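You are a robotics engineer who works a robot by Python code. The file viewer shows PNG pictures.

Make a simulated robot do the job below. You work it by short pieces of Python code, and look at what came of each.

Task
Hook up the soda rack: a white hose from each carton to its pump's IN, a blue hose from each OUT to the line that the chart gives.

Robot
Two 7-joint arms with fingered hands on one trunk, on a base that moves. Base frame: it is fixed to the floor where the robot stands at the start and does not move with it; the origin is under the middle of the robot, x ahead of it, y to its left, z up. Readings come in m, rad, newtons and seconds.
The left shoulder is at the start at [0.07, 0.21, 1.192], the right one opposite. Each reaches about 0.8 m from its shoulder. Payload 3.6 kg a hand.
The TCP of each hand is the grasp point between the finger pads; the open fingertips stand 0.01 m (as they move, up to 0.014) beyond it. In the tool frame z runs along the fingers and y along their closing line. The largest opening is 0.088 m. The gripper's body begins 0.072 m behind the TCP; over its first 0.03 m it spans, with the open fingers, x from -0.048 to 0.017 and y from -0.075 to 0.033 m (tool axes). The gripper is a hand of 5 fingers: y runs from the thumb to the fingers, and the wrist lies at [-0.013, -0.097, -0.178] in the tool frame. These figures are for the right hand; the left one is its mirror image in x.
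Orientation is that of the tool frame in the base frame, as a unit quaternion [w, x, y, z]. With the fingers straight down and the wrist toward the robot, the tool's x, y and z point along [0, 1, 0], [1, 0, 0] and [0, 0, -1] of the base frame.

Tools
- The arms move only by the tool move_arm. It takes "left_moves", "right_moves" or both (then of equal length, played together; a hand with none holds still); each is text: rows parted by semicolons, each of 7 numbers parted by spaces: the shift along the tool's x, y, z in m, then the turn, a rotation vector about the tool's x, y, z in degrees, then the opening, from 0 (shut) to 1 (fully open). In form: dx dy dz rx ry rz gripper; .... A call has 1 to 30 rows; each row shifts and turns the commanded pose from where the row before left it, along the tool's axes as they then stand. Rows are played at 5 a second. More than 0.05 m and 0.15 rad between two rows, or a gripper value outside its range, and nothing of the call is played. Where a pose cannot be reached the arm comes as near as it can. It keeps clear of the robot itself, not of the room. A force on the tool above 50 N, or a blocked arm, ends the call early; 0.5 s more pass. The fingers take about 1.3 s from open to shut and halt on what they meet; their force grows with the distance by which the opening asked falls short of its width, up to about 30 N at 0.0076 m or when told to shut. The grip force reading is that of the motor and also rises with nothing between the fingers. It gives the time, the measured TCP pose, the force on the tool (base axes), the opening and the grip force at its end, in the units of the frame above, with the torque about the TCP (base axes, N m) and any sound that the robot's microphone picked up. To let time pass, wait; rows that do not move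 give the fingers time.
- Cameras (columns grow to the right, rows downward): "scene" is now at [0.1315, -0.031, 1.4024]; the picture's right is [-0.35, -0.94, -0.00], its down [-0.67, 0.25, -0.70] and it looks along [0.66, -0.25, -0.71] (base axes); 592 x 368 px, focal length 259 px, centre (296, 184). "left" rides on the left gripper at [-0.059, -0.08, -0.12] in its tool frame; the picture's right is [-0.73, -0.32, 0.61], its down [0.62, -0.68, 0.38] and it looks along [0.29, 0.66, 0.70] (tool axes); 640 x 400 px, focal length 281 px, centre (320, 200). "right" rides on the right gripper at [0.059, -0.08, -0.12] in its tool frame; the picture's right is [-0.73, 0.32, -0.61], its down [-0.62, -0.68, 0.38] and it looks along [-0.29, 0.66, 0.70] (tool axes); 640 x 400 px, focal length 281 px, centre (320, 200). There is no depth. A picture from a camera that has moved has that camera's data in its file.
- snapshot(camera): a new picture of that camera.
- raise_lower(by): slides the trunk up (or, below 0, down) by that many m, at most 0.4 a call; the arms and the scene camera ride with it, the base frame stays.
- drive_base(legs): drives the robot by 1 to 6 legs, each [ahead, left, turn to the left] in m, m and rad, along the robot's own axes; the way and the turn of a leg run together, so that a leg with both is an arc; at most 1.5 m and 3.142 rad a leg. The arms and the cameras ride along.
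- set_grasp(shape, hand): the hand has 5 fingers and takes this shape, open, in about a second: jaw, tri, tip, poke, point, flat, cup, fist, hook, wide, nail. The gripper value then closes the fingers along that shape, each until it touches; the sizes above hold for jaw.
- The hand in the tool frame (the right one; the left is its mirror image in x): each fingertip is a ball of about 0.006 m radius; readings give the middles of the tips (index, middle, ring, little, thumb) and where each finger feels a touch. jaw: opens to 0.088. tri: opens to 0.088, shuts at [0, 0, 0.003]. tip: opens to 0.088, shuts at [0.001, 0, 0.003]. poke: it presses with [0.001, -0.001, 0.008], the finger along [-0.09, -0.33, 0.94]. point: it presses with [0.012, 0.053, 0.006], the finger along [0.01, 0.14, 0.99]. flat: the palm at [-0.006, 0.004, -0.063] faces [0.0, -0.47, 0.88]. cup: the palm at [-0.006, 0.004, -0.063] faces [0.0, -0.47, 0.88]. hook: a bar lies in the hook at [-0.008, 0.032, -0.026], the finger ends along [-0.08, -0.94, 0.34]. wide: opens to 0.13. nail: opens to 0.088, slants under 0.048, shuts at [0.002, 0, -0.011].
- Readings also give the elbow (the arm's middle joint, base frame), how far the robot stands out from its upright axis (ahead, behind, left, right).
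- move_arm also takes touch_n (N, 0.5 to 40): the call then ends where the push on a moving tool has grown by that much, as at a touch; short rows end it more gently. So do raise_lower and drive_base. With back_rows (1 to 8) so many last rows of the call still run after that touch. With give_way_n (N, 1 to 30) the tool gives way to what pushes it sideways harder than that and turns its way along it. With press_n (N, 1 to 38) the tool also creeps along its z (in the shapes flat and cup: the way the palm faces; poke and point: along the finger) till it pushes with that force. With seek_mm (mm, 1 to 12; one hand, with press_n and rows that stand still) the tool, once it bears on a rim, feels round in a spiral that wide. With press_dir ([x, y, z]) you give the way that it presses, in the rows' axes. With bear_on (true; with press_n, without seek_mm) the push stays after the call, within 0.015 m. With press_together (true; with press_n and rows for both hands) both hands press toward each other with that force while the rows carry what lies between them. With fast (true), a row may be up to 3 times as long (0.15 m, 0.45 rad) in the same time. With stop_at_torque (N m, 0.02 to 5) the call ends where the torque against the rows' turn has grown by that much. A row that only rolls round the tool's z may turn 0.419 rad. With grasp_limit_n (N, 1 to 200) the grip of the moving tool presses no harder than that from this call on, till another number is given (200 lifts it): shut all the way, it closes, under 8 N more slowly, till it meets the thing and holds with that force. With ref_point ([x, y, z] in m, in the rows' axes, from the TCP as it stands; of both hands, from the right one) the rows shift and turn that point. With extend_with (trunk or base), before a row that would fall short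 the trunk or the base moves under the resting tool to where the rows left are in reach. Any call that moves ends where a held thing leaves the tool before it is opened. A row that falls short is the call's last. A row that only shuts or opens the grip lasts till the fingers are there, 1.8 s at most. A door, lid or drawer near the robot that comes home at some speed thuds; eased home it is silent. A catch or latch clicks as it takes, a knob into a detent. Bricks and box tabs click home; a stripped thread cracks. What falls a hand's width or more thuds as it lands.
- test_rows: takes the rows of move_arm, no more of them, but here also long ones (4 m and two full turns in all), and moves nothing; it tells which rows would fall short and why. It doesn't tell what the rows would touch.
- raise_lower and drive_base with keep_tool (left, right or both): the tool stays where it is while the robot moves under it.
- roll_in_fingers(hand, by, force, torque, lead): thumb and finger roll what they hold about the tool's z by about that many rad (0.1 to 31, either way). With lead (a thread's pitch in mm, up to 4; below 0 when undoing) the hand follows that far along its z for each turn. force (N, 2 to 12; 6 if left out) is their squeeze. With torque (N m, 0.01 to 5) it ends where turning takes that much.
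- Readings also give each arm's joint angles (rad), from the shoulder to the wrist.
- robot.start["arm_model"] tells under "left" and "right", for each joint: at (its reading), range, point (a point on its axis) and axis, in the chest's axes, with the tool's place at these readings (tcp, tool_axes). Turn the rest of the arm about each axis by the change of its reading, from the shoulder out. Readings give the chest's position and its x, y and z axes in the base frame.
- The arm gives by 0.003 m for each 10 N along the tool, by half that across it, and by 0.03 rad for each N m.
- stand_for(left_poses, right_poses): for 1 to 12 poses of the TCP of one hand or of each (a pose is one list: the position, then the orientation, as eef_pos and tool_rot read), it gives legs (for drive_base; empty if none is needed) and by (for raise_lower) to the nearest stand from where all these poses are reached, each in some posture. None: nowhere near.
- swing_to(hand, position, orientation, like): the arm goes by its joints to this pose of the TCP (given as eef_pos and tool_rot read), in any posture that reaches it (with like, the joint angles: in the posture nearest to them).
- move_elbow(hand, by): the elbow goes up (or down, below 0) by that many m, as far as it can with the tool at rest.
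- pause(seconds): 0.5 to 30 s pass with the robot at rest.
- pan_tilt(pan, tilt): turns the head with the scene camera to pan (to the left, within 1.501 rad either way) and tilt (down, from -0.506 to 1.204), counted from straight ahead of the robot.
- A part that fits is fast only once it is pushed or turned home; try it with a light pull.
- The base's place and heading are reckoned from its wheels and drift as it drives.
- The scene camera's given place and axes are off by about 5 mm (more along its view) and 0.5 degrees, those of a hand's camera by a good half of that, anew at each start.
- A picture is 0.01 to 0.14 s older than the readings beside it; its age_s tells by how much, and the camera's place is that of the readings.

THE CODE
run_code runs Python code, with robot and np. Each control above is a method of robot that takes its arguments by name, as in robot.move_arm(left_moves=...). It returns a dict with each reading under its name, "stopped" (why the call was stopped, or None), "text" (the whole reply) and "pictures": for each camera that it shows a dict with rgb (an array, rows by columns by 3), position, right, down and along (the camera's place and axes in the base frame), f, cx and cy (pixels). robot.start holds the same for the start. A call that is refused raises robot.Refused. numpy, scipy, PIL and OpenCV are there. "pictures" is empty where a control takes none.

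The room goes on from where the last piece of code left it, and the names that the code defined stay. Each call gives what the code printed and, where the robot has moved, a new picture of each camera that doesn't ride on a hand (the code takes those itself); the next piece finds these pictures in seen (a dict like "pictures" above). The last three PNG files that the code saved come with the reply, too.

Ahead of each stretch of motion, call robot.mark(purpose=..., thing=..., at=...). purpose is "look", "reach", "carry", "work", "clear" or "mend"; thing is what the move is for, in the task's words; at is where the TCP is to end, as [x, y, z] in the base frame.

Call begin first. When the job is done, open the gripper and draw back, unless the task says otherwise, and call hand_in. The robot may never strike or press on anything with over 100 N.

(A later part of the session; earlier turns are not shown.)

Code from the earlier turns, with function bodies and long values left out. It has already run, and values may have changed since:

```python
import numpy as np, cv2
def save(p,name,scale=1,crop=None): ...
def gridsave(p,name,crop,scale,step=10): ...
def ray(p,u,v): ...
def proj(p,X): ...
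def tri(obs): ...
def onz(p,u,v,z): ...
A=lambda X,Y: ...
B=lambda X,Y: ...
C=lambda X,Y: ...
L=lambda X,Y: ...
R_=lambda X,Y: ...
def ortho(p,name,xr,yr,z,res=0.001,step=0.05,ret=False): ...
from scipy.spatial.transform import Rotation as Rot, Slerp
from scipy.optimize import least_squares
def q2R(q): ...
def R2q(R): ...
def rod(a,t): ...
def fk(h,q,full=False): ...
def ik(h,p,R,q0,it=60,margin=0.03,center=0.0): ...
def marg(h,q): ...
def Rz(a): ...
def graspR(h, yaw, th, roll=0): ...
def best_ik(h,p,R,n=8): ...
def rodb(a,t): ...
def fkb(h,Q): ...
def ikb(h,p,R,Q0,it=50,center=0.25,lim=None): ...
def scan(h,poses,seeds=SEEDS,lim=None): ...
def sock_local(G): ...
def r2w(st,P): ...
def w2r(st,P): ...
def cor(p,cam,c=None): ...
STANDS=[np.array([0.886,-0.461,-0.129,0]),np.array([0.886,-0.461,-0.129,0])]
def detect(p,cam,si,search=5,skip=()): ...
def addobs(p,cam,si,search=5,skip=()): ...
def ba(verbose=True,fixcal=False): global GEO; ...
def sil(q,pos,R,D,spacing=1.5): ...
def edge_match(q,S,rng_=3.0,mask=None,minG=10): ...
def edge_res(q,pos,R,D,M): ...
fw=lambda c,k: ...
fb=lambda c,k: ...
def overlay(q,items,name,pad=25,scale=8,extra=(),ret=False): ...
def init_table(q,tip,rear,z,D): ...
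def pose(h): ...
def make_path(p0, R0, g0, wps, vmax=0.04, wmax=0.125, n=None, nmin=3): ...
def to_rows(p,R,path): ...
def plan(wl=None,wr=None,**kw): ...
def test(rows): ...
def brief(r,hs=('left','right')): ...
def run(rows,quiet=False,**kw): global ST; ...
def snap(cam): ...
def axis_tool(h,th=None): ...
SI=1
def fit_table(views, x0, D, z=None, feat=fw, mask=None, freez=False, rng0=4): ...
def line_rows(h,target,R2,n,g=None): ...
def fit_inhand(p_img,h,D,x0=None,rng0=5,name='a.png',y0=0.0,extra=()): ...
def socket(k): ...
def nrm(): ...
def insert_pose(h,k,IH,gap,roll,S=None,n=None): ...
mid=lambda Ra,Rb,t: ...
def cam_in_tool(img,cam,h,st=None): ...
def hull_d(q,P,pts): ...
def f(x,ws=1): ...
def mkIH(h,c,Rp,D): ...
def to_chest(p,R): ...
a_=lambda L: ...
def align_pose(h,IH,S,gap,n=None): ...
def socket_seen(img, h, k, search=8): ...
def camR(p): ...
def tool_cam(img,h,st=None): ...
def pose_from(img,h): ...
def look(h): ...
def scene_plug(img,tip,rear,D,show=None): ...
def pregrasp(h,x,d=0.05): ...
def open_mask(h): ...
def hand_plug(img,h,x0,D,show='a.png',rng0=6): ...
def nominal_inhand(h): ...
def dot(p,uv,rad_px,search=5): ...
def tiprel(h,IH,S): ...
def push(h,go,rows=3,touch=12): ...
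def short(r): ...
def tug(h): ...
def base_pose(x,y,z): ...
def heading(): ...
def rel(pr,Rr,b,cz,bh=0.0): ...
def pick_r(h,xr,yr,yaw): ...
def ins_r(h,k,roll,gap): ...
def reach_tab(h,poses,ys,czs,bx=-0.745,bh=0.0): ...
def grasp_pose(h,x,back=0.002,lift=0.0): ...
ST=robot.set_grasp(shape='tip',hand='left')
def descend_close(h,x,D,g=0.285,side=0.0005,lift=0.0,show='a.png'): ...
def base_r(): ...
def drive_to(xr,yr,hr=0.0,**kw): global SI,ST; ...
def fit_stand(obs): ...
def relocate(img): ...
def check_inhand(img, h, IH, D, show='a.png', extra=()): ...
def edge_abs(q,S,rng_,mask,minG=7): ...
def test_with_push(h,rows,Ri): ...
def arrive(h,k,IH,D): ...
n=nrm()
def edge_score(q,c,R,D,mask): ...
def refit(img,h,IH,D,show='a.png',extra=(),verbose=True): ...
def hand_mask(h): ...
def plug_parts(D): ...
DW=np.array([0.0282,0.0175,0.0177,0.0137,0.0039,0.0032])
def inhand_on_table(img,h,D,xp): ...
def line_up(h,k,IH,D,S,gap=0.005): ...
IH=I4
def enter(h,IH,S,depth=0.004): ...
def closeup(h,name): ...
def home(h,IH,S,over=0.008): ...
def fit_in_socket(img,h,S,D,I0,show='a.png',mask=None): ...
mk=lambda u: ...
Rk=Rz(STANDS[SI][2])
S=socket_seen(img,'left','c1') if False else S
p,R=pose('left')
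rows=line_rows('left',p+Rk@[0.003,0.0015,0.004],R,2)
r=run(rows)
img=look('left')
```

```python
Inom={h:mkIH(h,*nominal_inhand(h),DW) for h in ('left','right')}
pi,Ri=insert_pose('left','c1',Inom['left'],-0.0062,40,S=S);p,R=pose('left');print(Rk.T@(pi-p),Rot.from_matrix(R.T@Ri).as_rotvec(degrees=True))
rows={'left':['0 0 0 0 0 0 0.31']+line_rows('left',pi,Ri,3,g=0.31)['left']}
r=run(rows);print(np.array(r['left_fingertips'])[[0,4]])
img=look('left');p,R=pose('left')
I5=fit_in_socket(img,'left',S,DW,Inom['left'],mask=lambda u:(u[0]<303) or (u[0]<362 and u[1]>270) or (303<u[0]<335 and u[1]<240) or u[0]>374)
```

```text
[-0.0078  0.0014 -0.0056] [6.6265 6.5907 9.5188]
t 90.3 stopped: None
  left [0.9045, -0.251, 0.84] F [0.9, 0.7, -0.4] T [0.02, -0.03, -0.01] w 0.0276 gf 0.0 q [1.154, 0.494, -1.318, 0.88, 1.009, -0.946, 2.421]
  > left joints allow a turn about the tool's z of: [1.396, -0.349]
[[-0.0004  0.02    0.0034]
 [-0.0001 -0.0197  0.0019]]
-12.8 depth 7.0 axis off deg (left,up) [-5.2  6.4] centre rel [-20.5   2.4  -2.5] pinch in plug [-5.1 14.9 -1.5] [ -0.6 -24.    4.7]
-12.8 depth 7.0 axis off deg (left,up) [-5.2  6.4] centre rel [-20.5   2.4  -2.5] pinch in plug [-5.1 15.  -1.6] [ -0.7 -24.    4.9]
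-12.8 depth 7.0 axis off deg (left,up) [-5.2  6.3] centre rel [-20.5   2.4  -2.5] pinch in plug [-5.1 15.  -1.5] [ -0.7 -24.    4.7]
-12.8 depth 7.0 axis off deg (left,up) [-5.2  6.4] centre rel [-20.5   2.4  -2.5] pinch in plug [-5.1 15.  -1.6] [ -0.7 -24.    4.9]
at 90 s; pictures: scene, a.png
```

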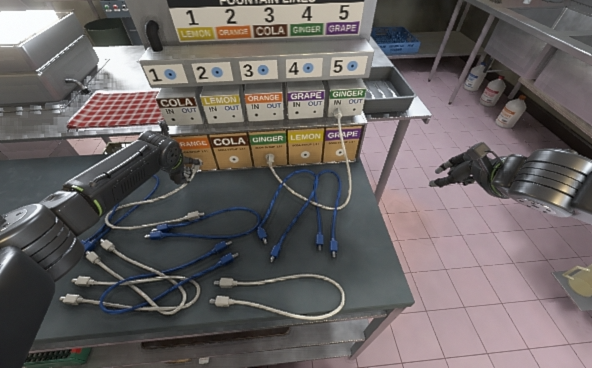

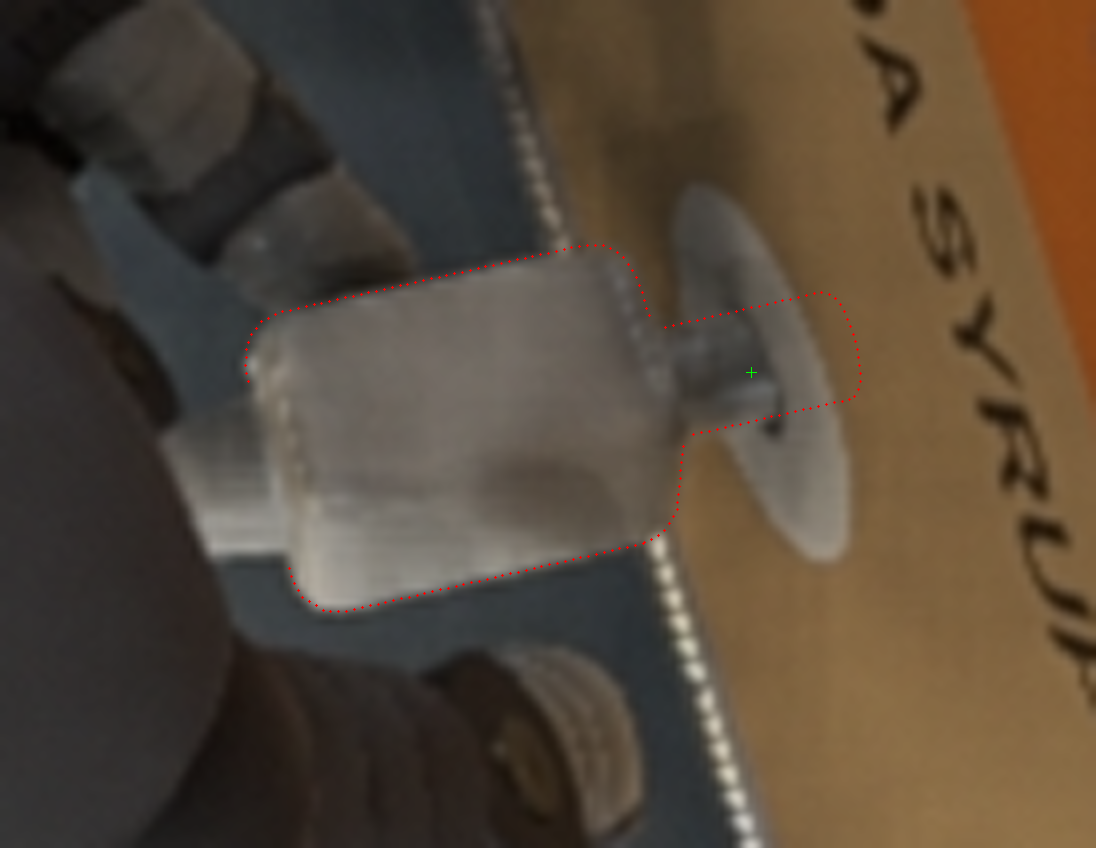

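```python
r=run({'left':['0 0 0 0 0 0 0']},grasp_limit_n=18);print(np.array(r['left_fingertips'])[[0,4]],Rk.T@r['left_mean force'])
img=look('left')
I5=fit_in_socket(img,'left',S,DW,Inom['left'],mask=lambda u:hand_mask('left')(u) or u[0]>370)
```

```text
t 92.6 stopped: None
  left [0.903, -0.2515, 0.8392] F [-2.5, -0.4, -0.5] T [-0.02, 0.13, 0.07] w 0.0179 gf 18.1 q [1.154, 0.492, -1.318, 0.874, 1.011, -0.949, 2.419]
  > left_mean force: [-0.53, 0.01, -0.09]
  > left_touch: [[-0.006, 0.0123, 0.003], -, -, -, [-0.0007, -0.0042, 0.0012]]
  > right_mean force: [0.13, 0.07, -0.22]
  > left joints allow a turn about the tool's z of: [1.396, -0.349]
[[-0.0069  0.0148  0.0024]
 [ 0.0007 -0.0081  0.0024]] [-0.5261 -0.0647 -0.09  ]
-12.6 depth 7.1 axis off deg (left,up) [-7.5  0.7] centre rel [-20.4   3.8  -1. ] pinch in plug [-0.3 11.9  1.8] [ -3.5 -11.9   0. ]
-12.7 depth 7.1 axis off deg (left,up) [-7.5  0.7] centre rel [-20.3   3.8  -1. ] pinch in plug [-0.3 11.9  1.8] [ -3.5 -11.9  -0. ]
-12.7 depth 7.1 axis off deg (left,up) [-7.6  0.7] centre rel [-20.3   3.8  -1. ] pinch in plug [-0.3 11.9  1.8] [ -3.5 -11.9  -0.1]
-12.7 depth 7.1 axis off deg (left,up) [-7.6  0.8] centre rel [-20.3   3.8  -1. ] pinch in plug [-0.3 11.9  1.8] [ -3.5 -11.9  -0. ]
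at 93 s; pictures: scene, a.png
```

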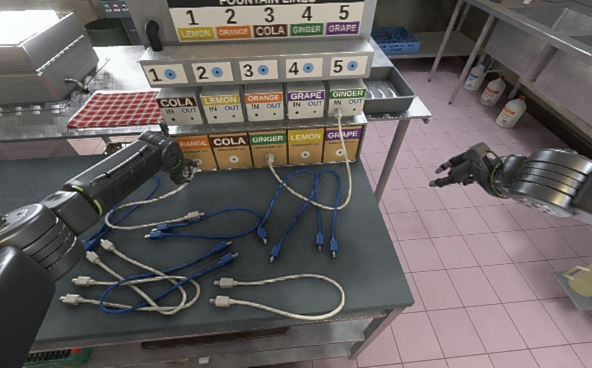

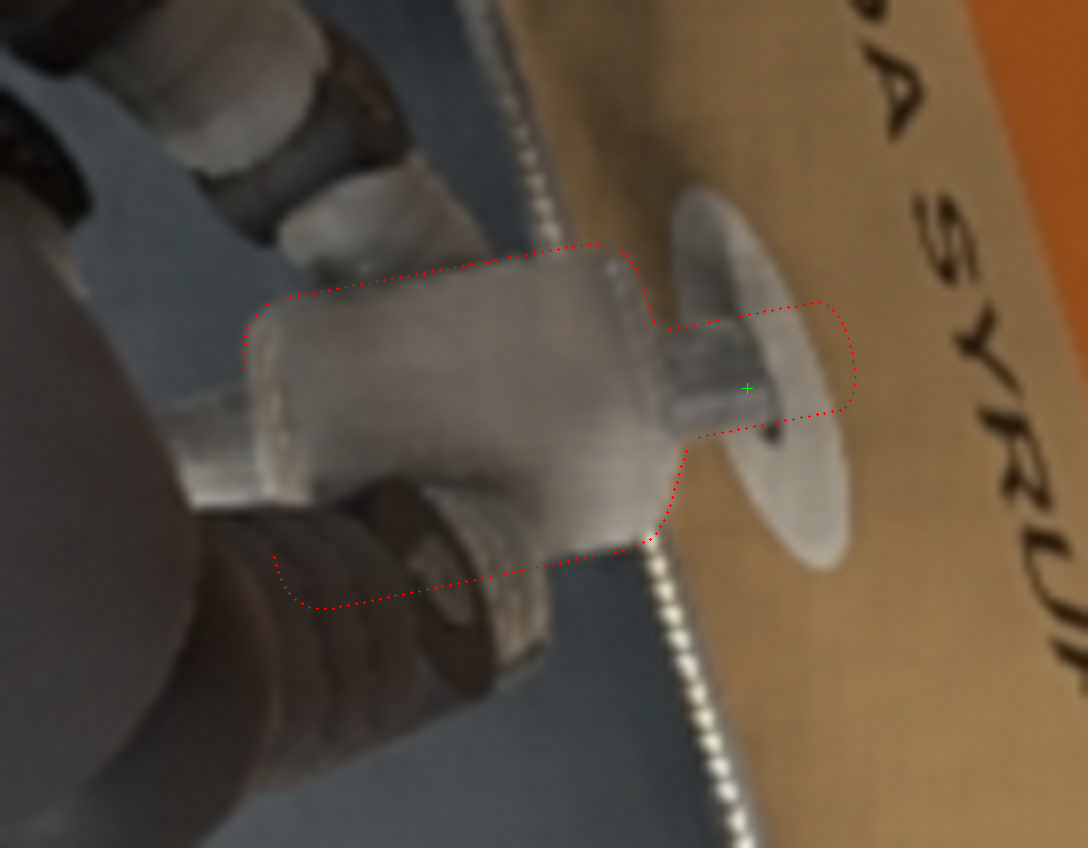

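```python
robot.mark(purpose='work',thing='white hose plug into the ORANGE carton',at=(pose('left')[0]+n*0.008).tolist())
p,R=pose('left');a_=p+Rk@[0.001,-0.0032,0.0005]
path=[(p+(a_-p)*t,R,0) for t in (0.5,1)]+[(a_+n*0.003*(i+1),R,0) for i in range(5)]
r=run({'left':to_rows(p,R,path)},touch_n=19);print(np.array(r['left_fingertips'])[[0,4]],Rk.T@r['left_contact_force'],Rk.T@(pose('left')[0]-p))
img=closeup('left','a.png')
```

```text
t 94.7 stopped: None
  left [0.9175, -0.2536, 0.8419] F [-14.1, 2.2, -2.4] T [0.03, 0.13, 0.12] w 0.0177 gf 17.8 q [1.178, 0.403, -1.297, 0.7, 1.047, -0.927, 2.316]
  > left_touch: [[-0.0062, 0.0118, 0.0045], -, -, -, [0.0017, -0.0053, 0.0009]]
  > left joints allow a turn about the tool's z of: [1.396, -0.175]
[[-0.0044  0.0139  0.0029]
 [ 0.0022 -0.0071  0.0006]] [-14.2693   0.1947  -2.4   ] [ 0.0145 -0.0023  0.0024]
at 95 s; pictures: scene, a.png
```

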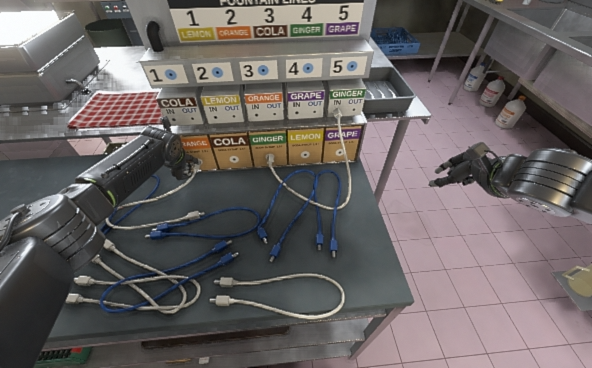

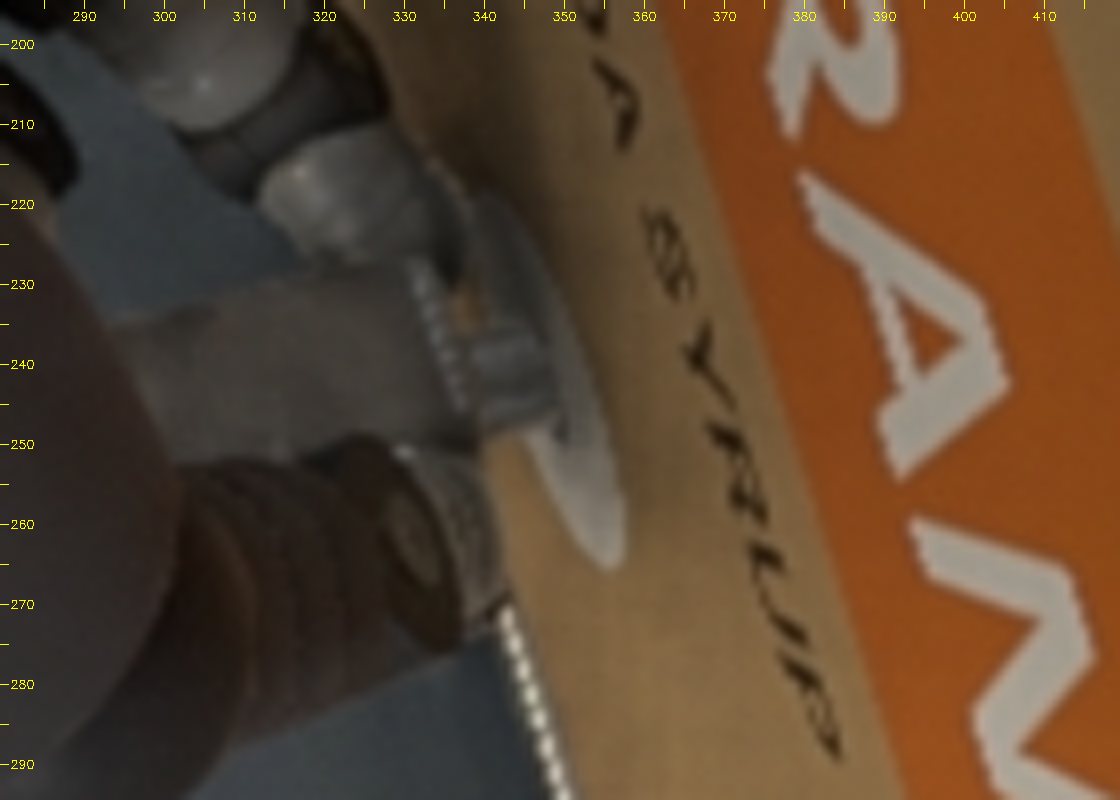

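```python
robot.mark(purpose='mend',thing='white hose plug cocked in the ORANGE carton',at=(pose('left')[0]-n*0.017).tolist())
p,R=pose('left')
rows={'left':line_rows('left',p-n*0.007,R,1)['left']+['0 0 0 0 0 0 0.31']}
r=run(rows,quiet=True,grasp_limit_n=26)
Ib=mkIH('left',Inom['left']['c']+Inom['left']['a']*0.003,Inom['left']['R'],DW)
pi,Ri=insert_pose('left','c1',Ib,-0.007,40,S=S);pi=pi+Rk@[0,0.003,-0.0005]
r=run(line_rows('left',pi,Ri,3,g=0.31),quiet=True)
img=look('left');print(Rk.T@(pose('left')[0]-pi))
I5=fit_in_socket(img,'left',S,DW,Inom['left'],mask=lambda u:(u[0]<303) or (u[0]<362 and u[1]>272) or (303<u[0]<335 and u[1]<240) or u[0]>378)
```

```text
[-0.0021  0.0022 -0.0022]
-14.7 depth 8.0 axis off deg (left,up) [-2.5  5.4] centre rel [-19.6   1.   -2.3] pinch in plug [-10.   22.7   1.1] [ -7.1 -17.    4.9]
-14.7 depth 8.0 axis off deg (left,up) [-2.4  5.4] centre rel [-19.6   1.   -2.3] pinch in plug [-10.   22.7   1.1] [ -7.1 -17.    5. ]
-14.7 depth 8.0 axis off deg (left,up) [-2.4  5.4] centre rel [-19.6   1.   -2.3] pinch in plug [-10.   22.7   1.1] [ -7.1 -17.    5. ]
-14.7 depth 8.0 axis off deg (left,up) [-2.5  5. ] centre rel [-19.7   1.   -2.2] pinch in plug [-9.9 22.8  0.9] [ -7.1 -16.9   4.8]
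at 99 s; pictures: scene, a.png
```

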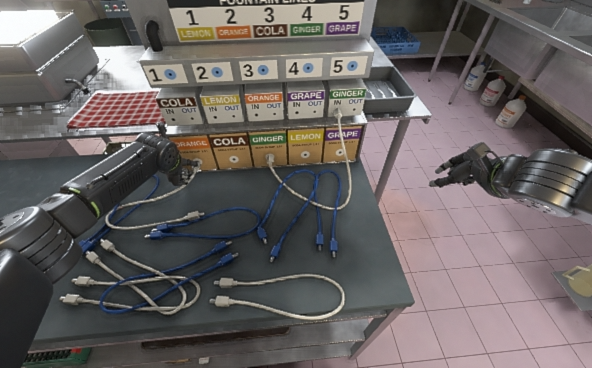

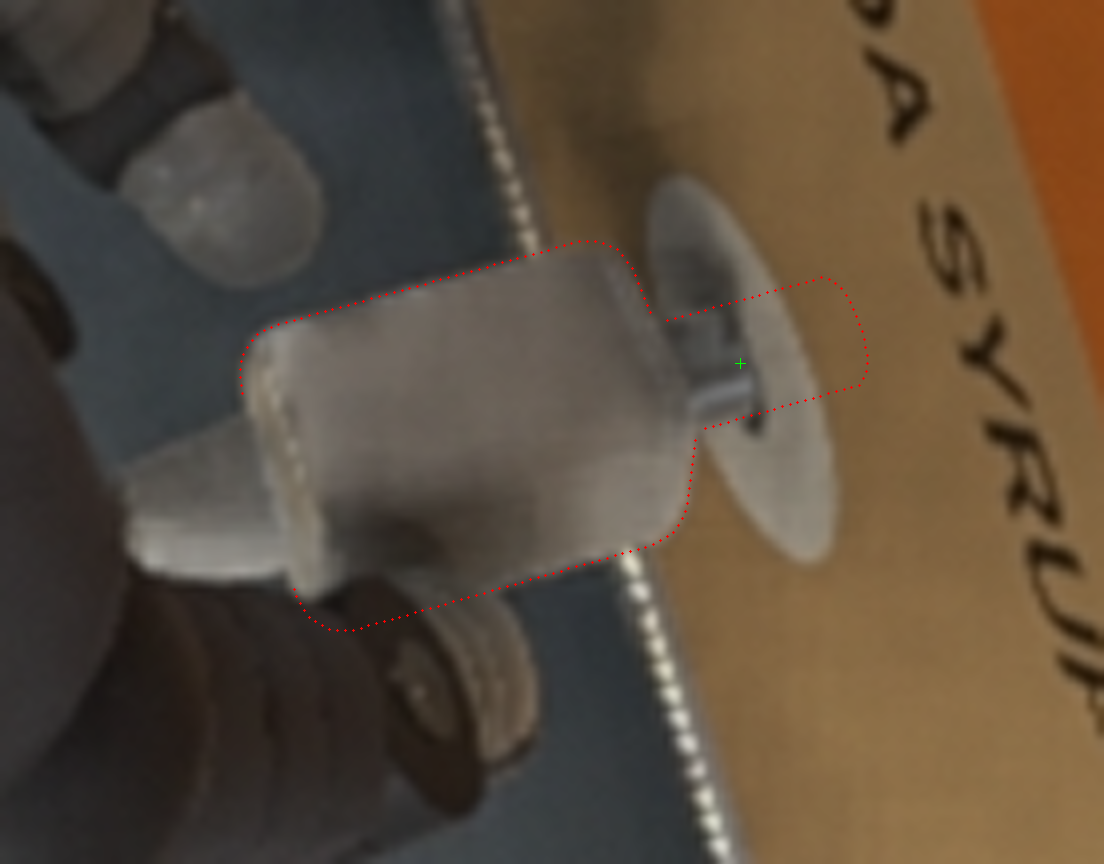

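```python
p,R=pose('left')
rows={'left':line_rows('left',p+Rk@[0.003,-0.004,0.0003],R,1,g=0.31)['left']+['0 0 0 0 0 0 0']}
r=run(rows);print(np.array(r['left_fingertips'])[[0,4]],Rk.T@r['left_contact_force'])
img=look('left')
I5=fit_in_socket(img,'left',S,DW,Inom['left'],mask=lambda u:hand_mask('left')(u) or u[0]>376)
```

```text
t 104.8 stopped: None
  left [0.9038, -0.2504, 0.8375] F [0.4, 0.2, 0.1] T [-0.02, 0.01, 0.01] w 0.0095 gf 26.0 q [1.147, 0.485, -1.299, 0.862, 1.005, -0.951, 2.405]
  > left_touch: [[-0.0005, 0.0095, 0.0036], -, -, -, [-0.0001, -0.0075, 0.0016]]
  > left joints allow a turn about the tool's z of: [1.396, -0.349]
[[ 0.0001  0.0112  0.003 ]
 [-0.0004 -0.0111  0.0019]] [0.3679 0.2543 0.1   ]
-12.0 depth 7.3 axis off deg (left,up) [-2.1  1.3] centre rel [-20.4   1.1  -0.6] pinch in plug [-5.5 10.7 -2.8] [ -4.6 -11.3   0.5]
-11.9 depth 7.4 axis off deg (left,up) [-2.   1.9] centre rel [-20.4   1.1  -0.8] pinch in plug [-5.6 10.6 -2.5] [ -4.6 -11.5   0.7]
-12.1 depth 7.3 axis off deg (left,up) [-1.9  1. ] centre rel [-20.4   1.1  -0.6] pinch in plug [-5.4 10.8 -2.8] [ -4.7 -11.3   0.3]
-12.1 depth 7.3 axis off deg (left,up) [-1.9  1. ] centre rel [-20.4   1.1  -0.6] pinch in plug [-5.4 10.8 -2.8] [ -4.7 -11.3   0.3]
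at 105 s; pictures: scene, a.png
```

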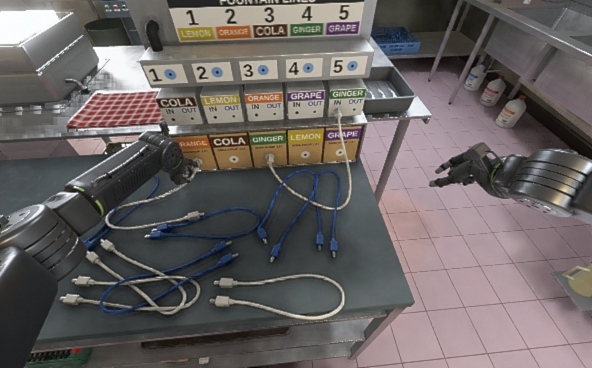

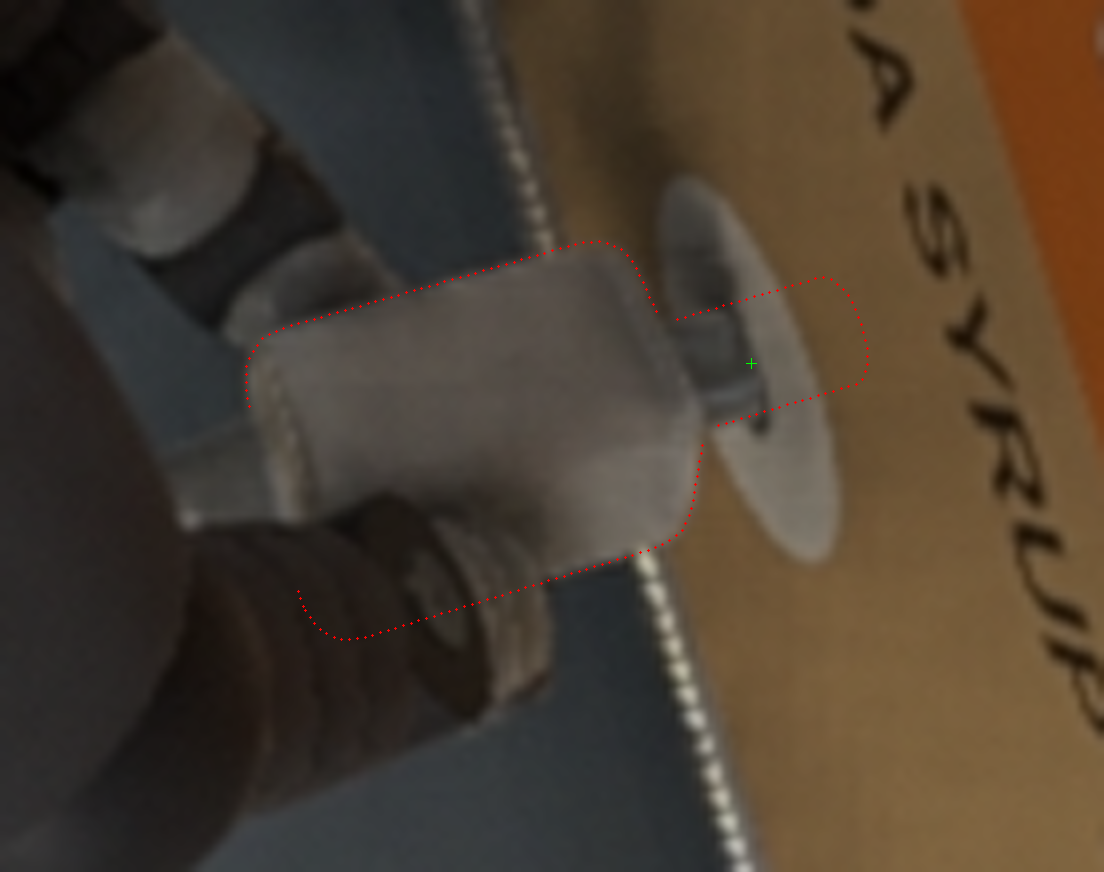

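```python
robot.mark(purpose='work',thing='white hose plug into the ORANGE carton',at=(pose('left')[0]+n*0.008).tolist())
p,R=pose('left')
r=run(line_rows('left',p+Rk@[0.015,-0.002,-0.0007],R,5),touch_n=19);print(np.array(r['left_fingertips'])[[0,4]],Rk.T@r['left_contact_force'],Rk.T@(pose('left')[0]-p))
img=closeup('left','a.png')
```

```text
t 106.6 stopped: stopped in row 5 (left hand): the force on the tool changed by as much as was asked; the commanded pose now lies on the row's line, as far along as the tool got
  left [0.9108, -0.2505, 0.8387] F [-8.7, 3.1, 4.3] T [0.01, 0.06, 0.03] w 0.0096 gf 26.0 q [1.159, 0.426, -1.283, 0.745, 1.03, -0.946, 2.337]
  > left_touch: [[0.0003, 0.0093, 0.0031], -, -, -, [0.0057, -0.0066, 0.0014]]
  > left joints allow a turn about the tool's z of: [1.396, -0.175]
  > stopped in row 5 (left hand): the force on the tool changed by as much as was asked; the commanded pose now lies on the row's line, as far along as the tool got
[[ 0.0004  0.012   0.0027]
 [ 0.0065 -0.0098  0.0013]] [-9.0496  1.8454  4.3   ] [0.0084 0.0003 0.0013]
at 107 s; pictures: scene, a.png
```

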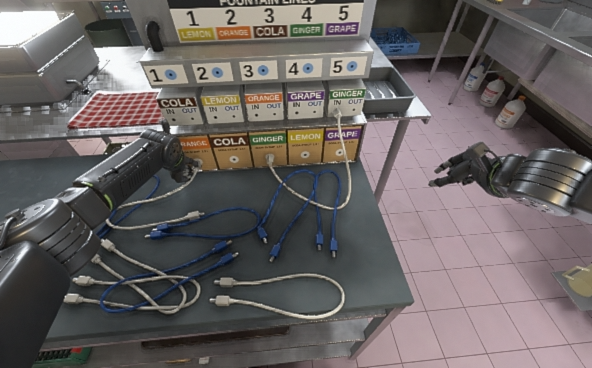

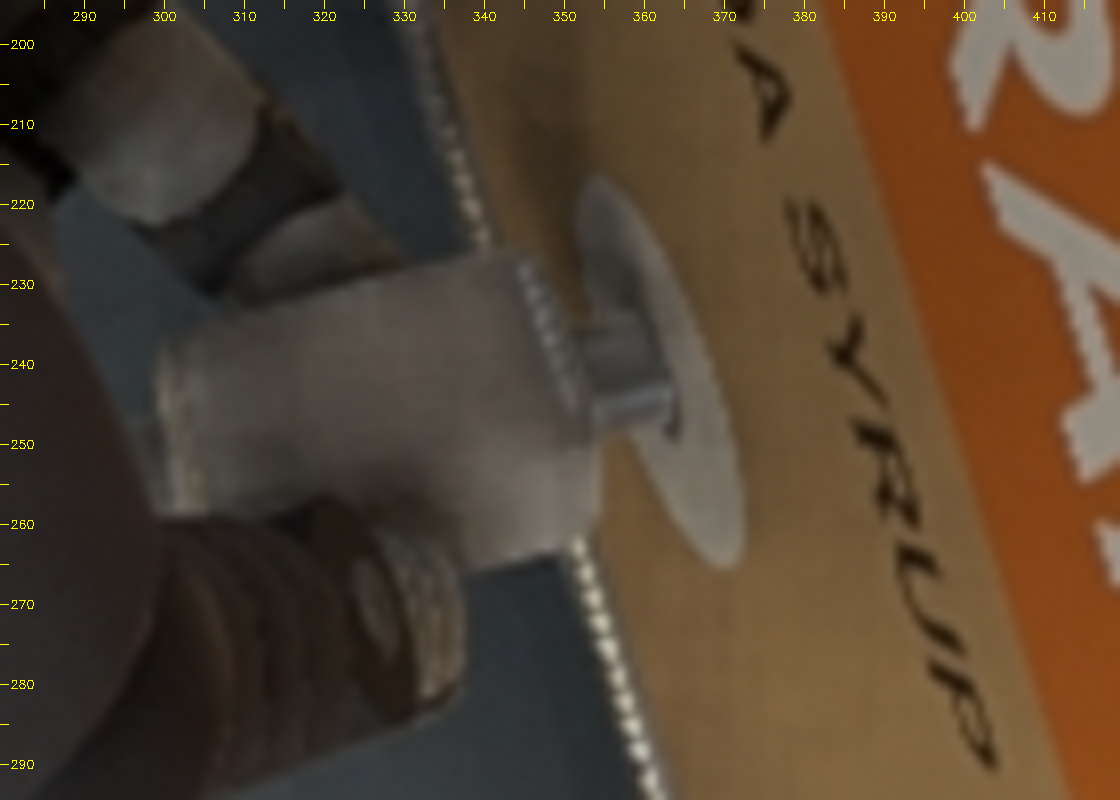

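```python
p,R=pose('left')
rows=line_rows('left',p+Rk@[0.002,0.001,0.0026],R,2);rows['left']+=['0 0 0 0 0 0 0']*2
r=run(rows);print(np.array(r['left_fingertips'])[[0,4]],Rk.T@r['left_mean force'],Rk.T@(pose('left')[0]-p))
img=closeup('left','a.png')
```

```text
t 107.4 stopped: None
  left [0.9112, -0.2504, 0.8392] F [-11.7, 2.5, 0.7] T [-0.02, 0.09, 0.03] w 0.0096 gf 25.7 q [1.159, 0.426, -1.281, 0.745, 1.028, -0.946, 2.34]
  > left_mean force: [-11.5, 2.55, 0.82]
  > left_touch: [[0.0005, 0.0095, 0.0042], -, -, -, [0.0064, -0.0069, 0.0013]]
  > right_mean force: [0.19, 0.26, -0.18]
  > left joints allow a turn about the tool's z of: [1.396, -0.175]
[[-0.0001  0.0118  0.0042]
 [ 0.0065 -0.009   0.001 ]] [-11.7444   0.907    0.82  ] [-0.0003 -0.0001  0.0018]
at 107 s; pictures: scene, a.png
```

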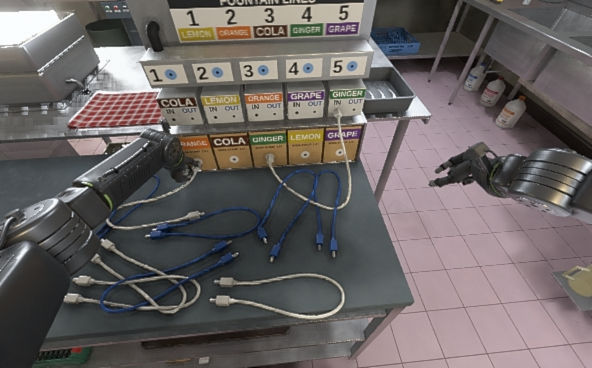

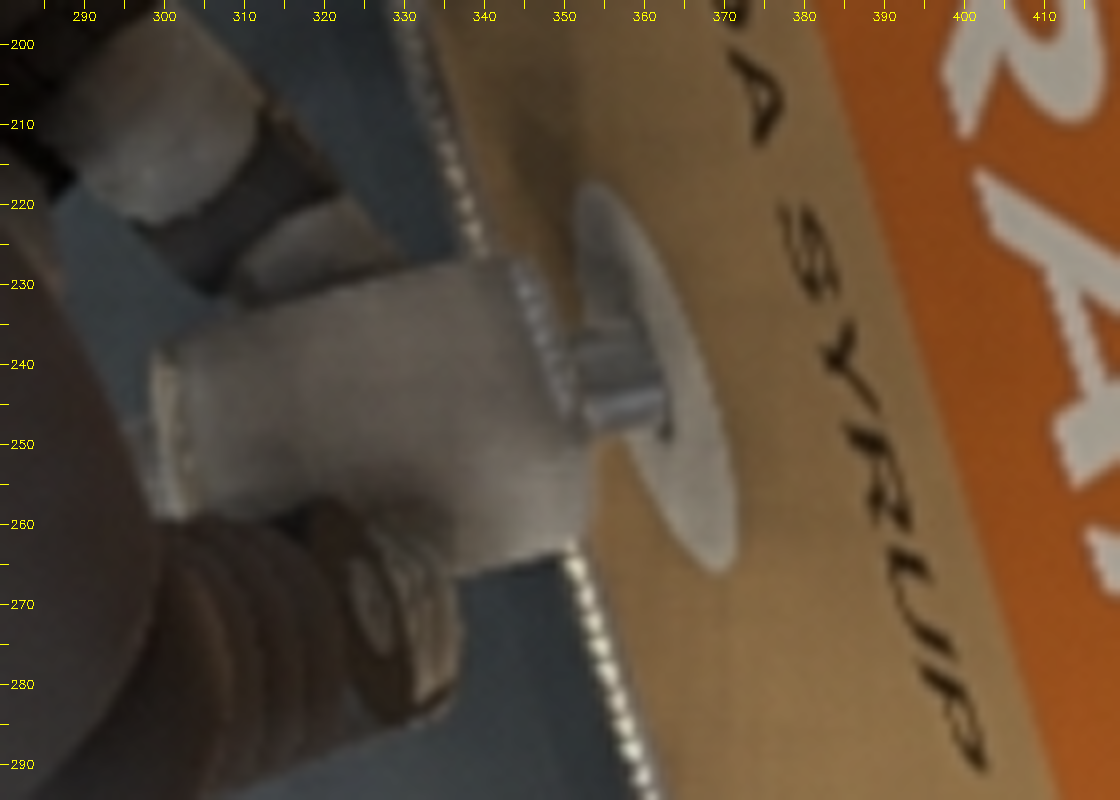

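```python
def sock_wrench(h,S,r=None,depth=0.004):
    r=r or ST;Rk=Rz(STANDS[SI][2]);F=np.array(r.get(h+'_mean force') or r[h+'_contact_force']);T=np.array(r[h+'_wrist_torque'])
    M=T+np.cross(np.array(r[h+'_eef_pos'])-S-nrm()*depth,F);return Rk.T@F,Rk.T@M
print(sock_wrench('left',S))
p,R=pose('left')
rows=line_rows('left',p+Rk@[0.003,-0.001,0.0025],R,3);rows['left']+=['0 0 0 0 0 0 0']*2
r=run(rows);print(np.array(r['left_fingertips'])[[0,4]],sock_wrench('left',S),Rk.T@(pose('left')[0]-p))
img=closeup('left','a.png')
```

```text
(array([-11.7444,   0.907 ,   0.82  ]), array([-0.0295,  0.1127,  0.0431]))
t 108.6 stopped: None
  left [0.9122, -0.2507, 0.8385] F [-16.1, 2.8, -1.2] T [0.02, 0.09, 0.08] w 0.0095 gf 26.1 q [1.162, 0.419, -1.278, 0.73, 1.033, -0.946, 2.325]
  > left_mean force: [-15.39, 3.44, -1.87]
  > left_touch: [[-0.0001, 0.0098, 0.0038], -, -, -, [0.007, -0.0073, 0.0009]]
  > right_mean force: [-0.52, -0.3, -0.21]
  > left joints allow a turn about the tool's z of: [1.396, -0.175]
[[-0.0001  0.0118  0.0042]
 [ 0.0065 -0.009   0.001 ]] (array([-15.7209,   1.2409,  -1.87  ]), array([0.0022, 0.0349, 0.0835])) [ 0.0014 -0.001   0.0018]
at 109 s; pictures: scene, a.png
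```

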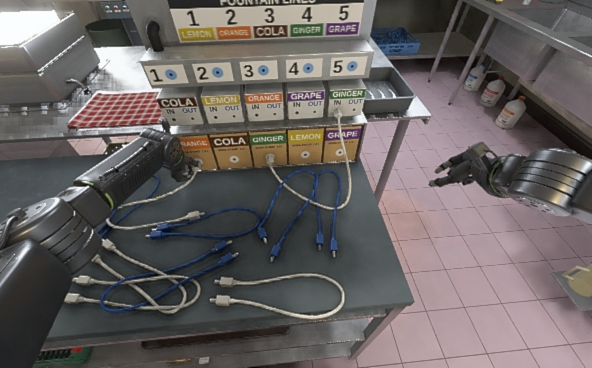

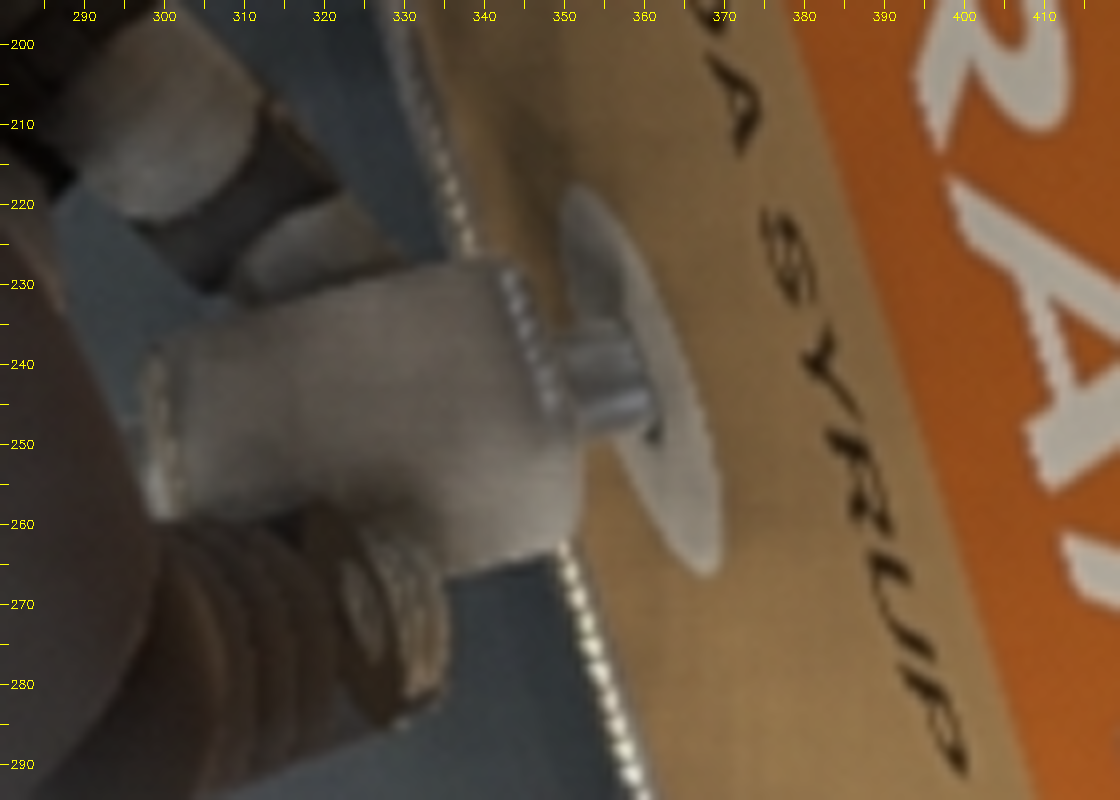

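```python
p,R=pose('left')
rows=line_rows('left',p+Rk@[0.0005,-0.0035,0.0005],R,3);rows['left']+=['0 0 0 0 0 0 0']*2
r=run(rows);print(np.array(r['left_fingertips'])[[0,4]],sock_wrench('left',S),Rk.T@(pose('left')[0]-p))
img=closeup('left','a.png')
```

```text
t 109.7 stopped: None
  left [0.9134, -0.2523, 0.8402] F [-15.1, 6.8, -2.5] T [0.01, 0.19, 0.14] w 0.0097 gf 26.0 q [1.166, 0.412, -1.278, 0.724, 1.03, -0.951, 2.328]
  > left_mean force: [-15.22, 7.13, -2.56]
  > left_touch: [[0.0002, 0.0112, 0.0047], -, -, -, [0.0077, -0.0051, -0.0003]]
  > right_mean force: [-0.03, 0.44, -0.5]
  > left joints allow a turn about the tool's z of: [1.396, -0.175]
[[-0.0007  0.0136  0.004 ]
 [ 0.0075 -0.0077 -0.0001]] (array([-16.0716,   4.9181,  -2.56  ]), array([-0.0318,  0.0938,  0.0503])) [ 0.0025 -0.0008  0.0019]
at 110 s; pictures: scene, a.png
```

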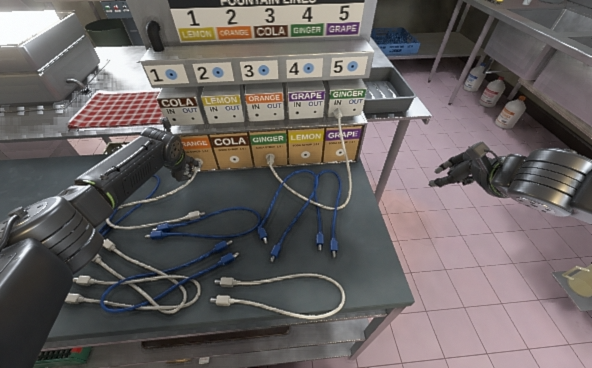

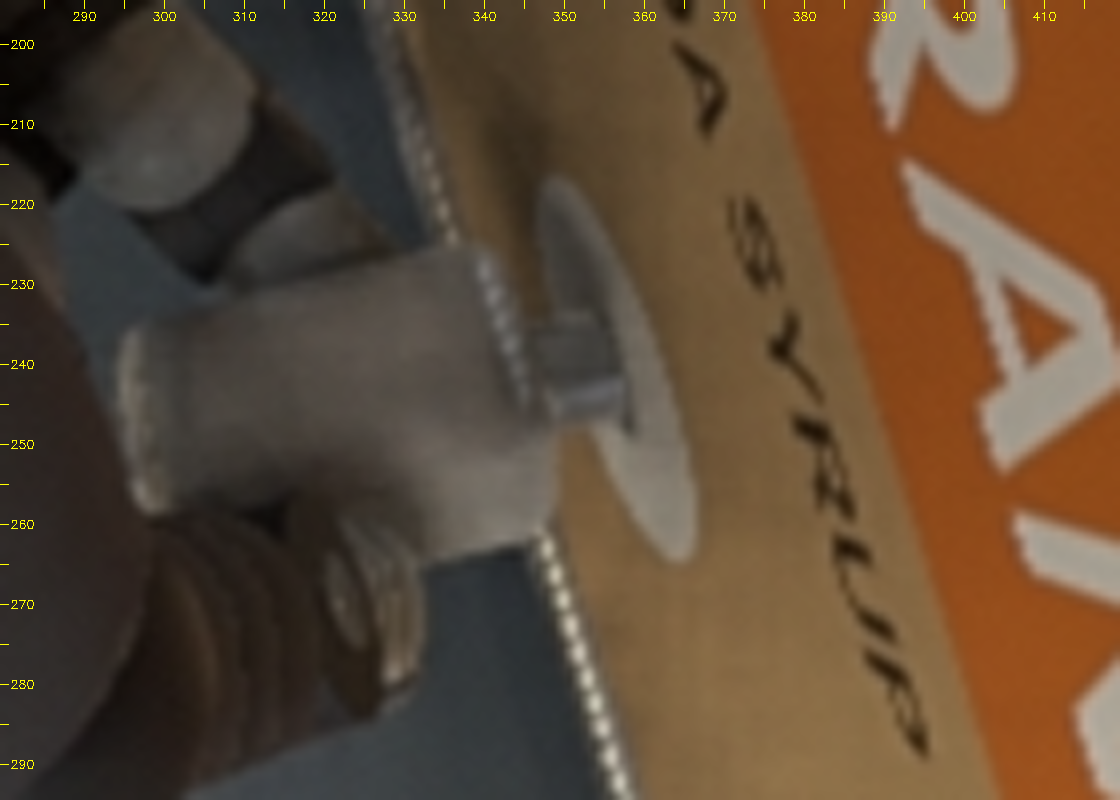

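```python
def pinch_pose(h,S,depth,th,roll,back=0.004):
    n=nrm();R=graspR(h,np.degrees(np.arctan2(n[1],n[0])),th,roll)
    return S+n*(depth-DW[3]-DW[0]/2-back)-R@[0,0,0.003],R
pi,Ri=pinch_pose('left',S,0.0075,58,32)
robot.mark(purpose='mend',thing='white hose plug stuck in the ORANGE carton',at=pi.tolist())
p,R=pose('left')
r=run({'left':line_rows('left',p+Rk@[-0.009,0.003,-0.001],R,2)['left']+['0 0 0 0 0 0 0.34']},quiet=True,grasp_limit_n=200)
rows=plan(wl=[(pi,Ri,0.34)],vmax=0.006,wmax=0.09)
if test_with_push('left',rows,Ri):
    r=run(rows);img=look('left');print(Rk.T@(pose('left')[0]-pi));save(img,'b.png',2)
    I5=fit_in_socket(img,'left',S,DW,mkIH('left',np.zeros(3),graspR('left',0,58).T,DW),mask=lambda u:(u[0]<305) or (u[0]<362 and u[1]>274) or (303<u[0]<335 and u[1]<240) or u[0]>372)
    s26=snap('scene');gridsave(s26,'c.png',(100,100,240,220),8,5)
```

```text
7 rows: every row is in reach
t 114.2 stopped: None
  left [0.9029, -0.2501, 0.8407] F [1.0, 0.0, 1.1] T [0.0, 0.01, -0.01] w 0.0307 gf 0.1 q [0.922, 0.483, -1.124, 1.121, 0.232, -1.011, 3.014]
  > left joints allow a turn about the tool's z of: [1.396, -1.745]
[0.     0.0004 0.0008]
-14.3 depth 9.7 axis off deg (left,up) [-2.   4.2] centre rel [-17.9   1.1  -4. ] pinch in plug [-7.  17.8  3.3] [ -6.2 -25.2   5. ]
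-14.3 depth 9.6 axis off deg (left,up) [-2.2  7.9] centre rel [-17.7   1.1  -4.4] pinch in plug [-7.6 17.2  4.4] [ -5.1 -25.8   5.2]
-14.2 depth 9.7 axis off deg (left,up) [-2.1  4.3] centre rel [-17.8   1.1  -4.1] pinch in plug [-7.1 17.7  3.5] [ -6.2 -25.3   5. ]
-14.1 depth 9.6 axis off deg (left,up) [-2.4 15.3] centre rel [-17.4   1.1  -5.3] pinch in plug [-8.3 16.5  5.3] [ -2.7 -26.1   7.6]
at 114 s; pictures: scene, b.png, a.png, c.png
```

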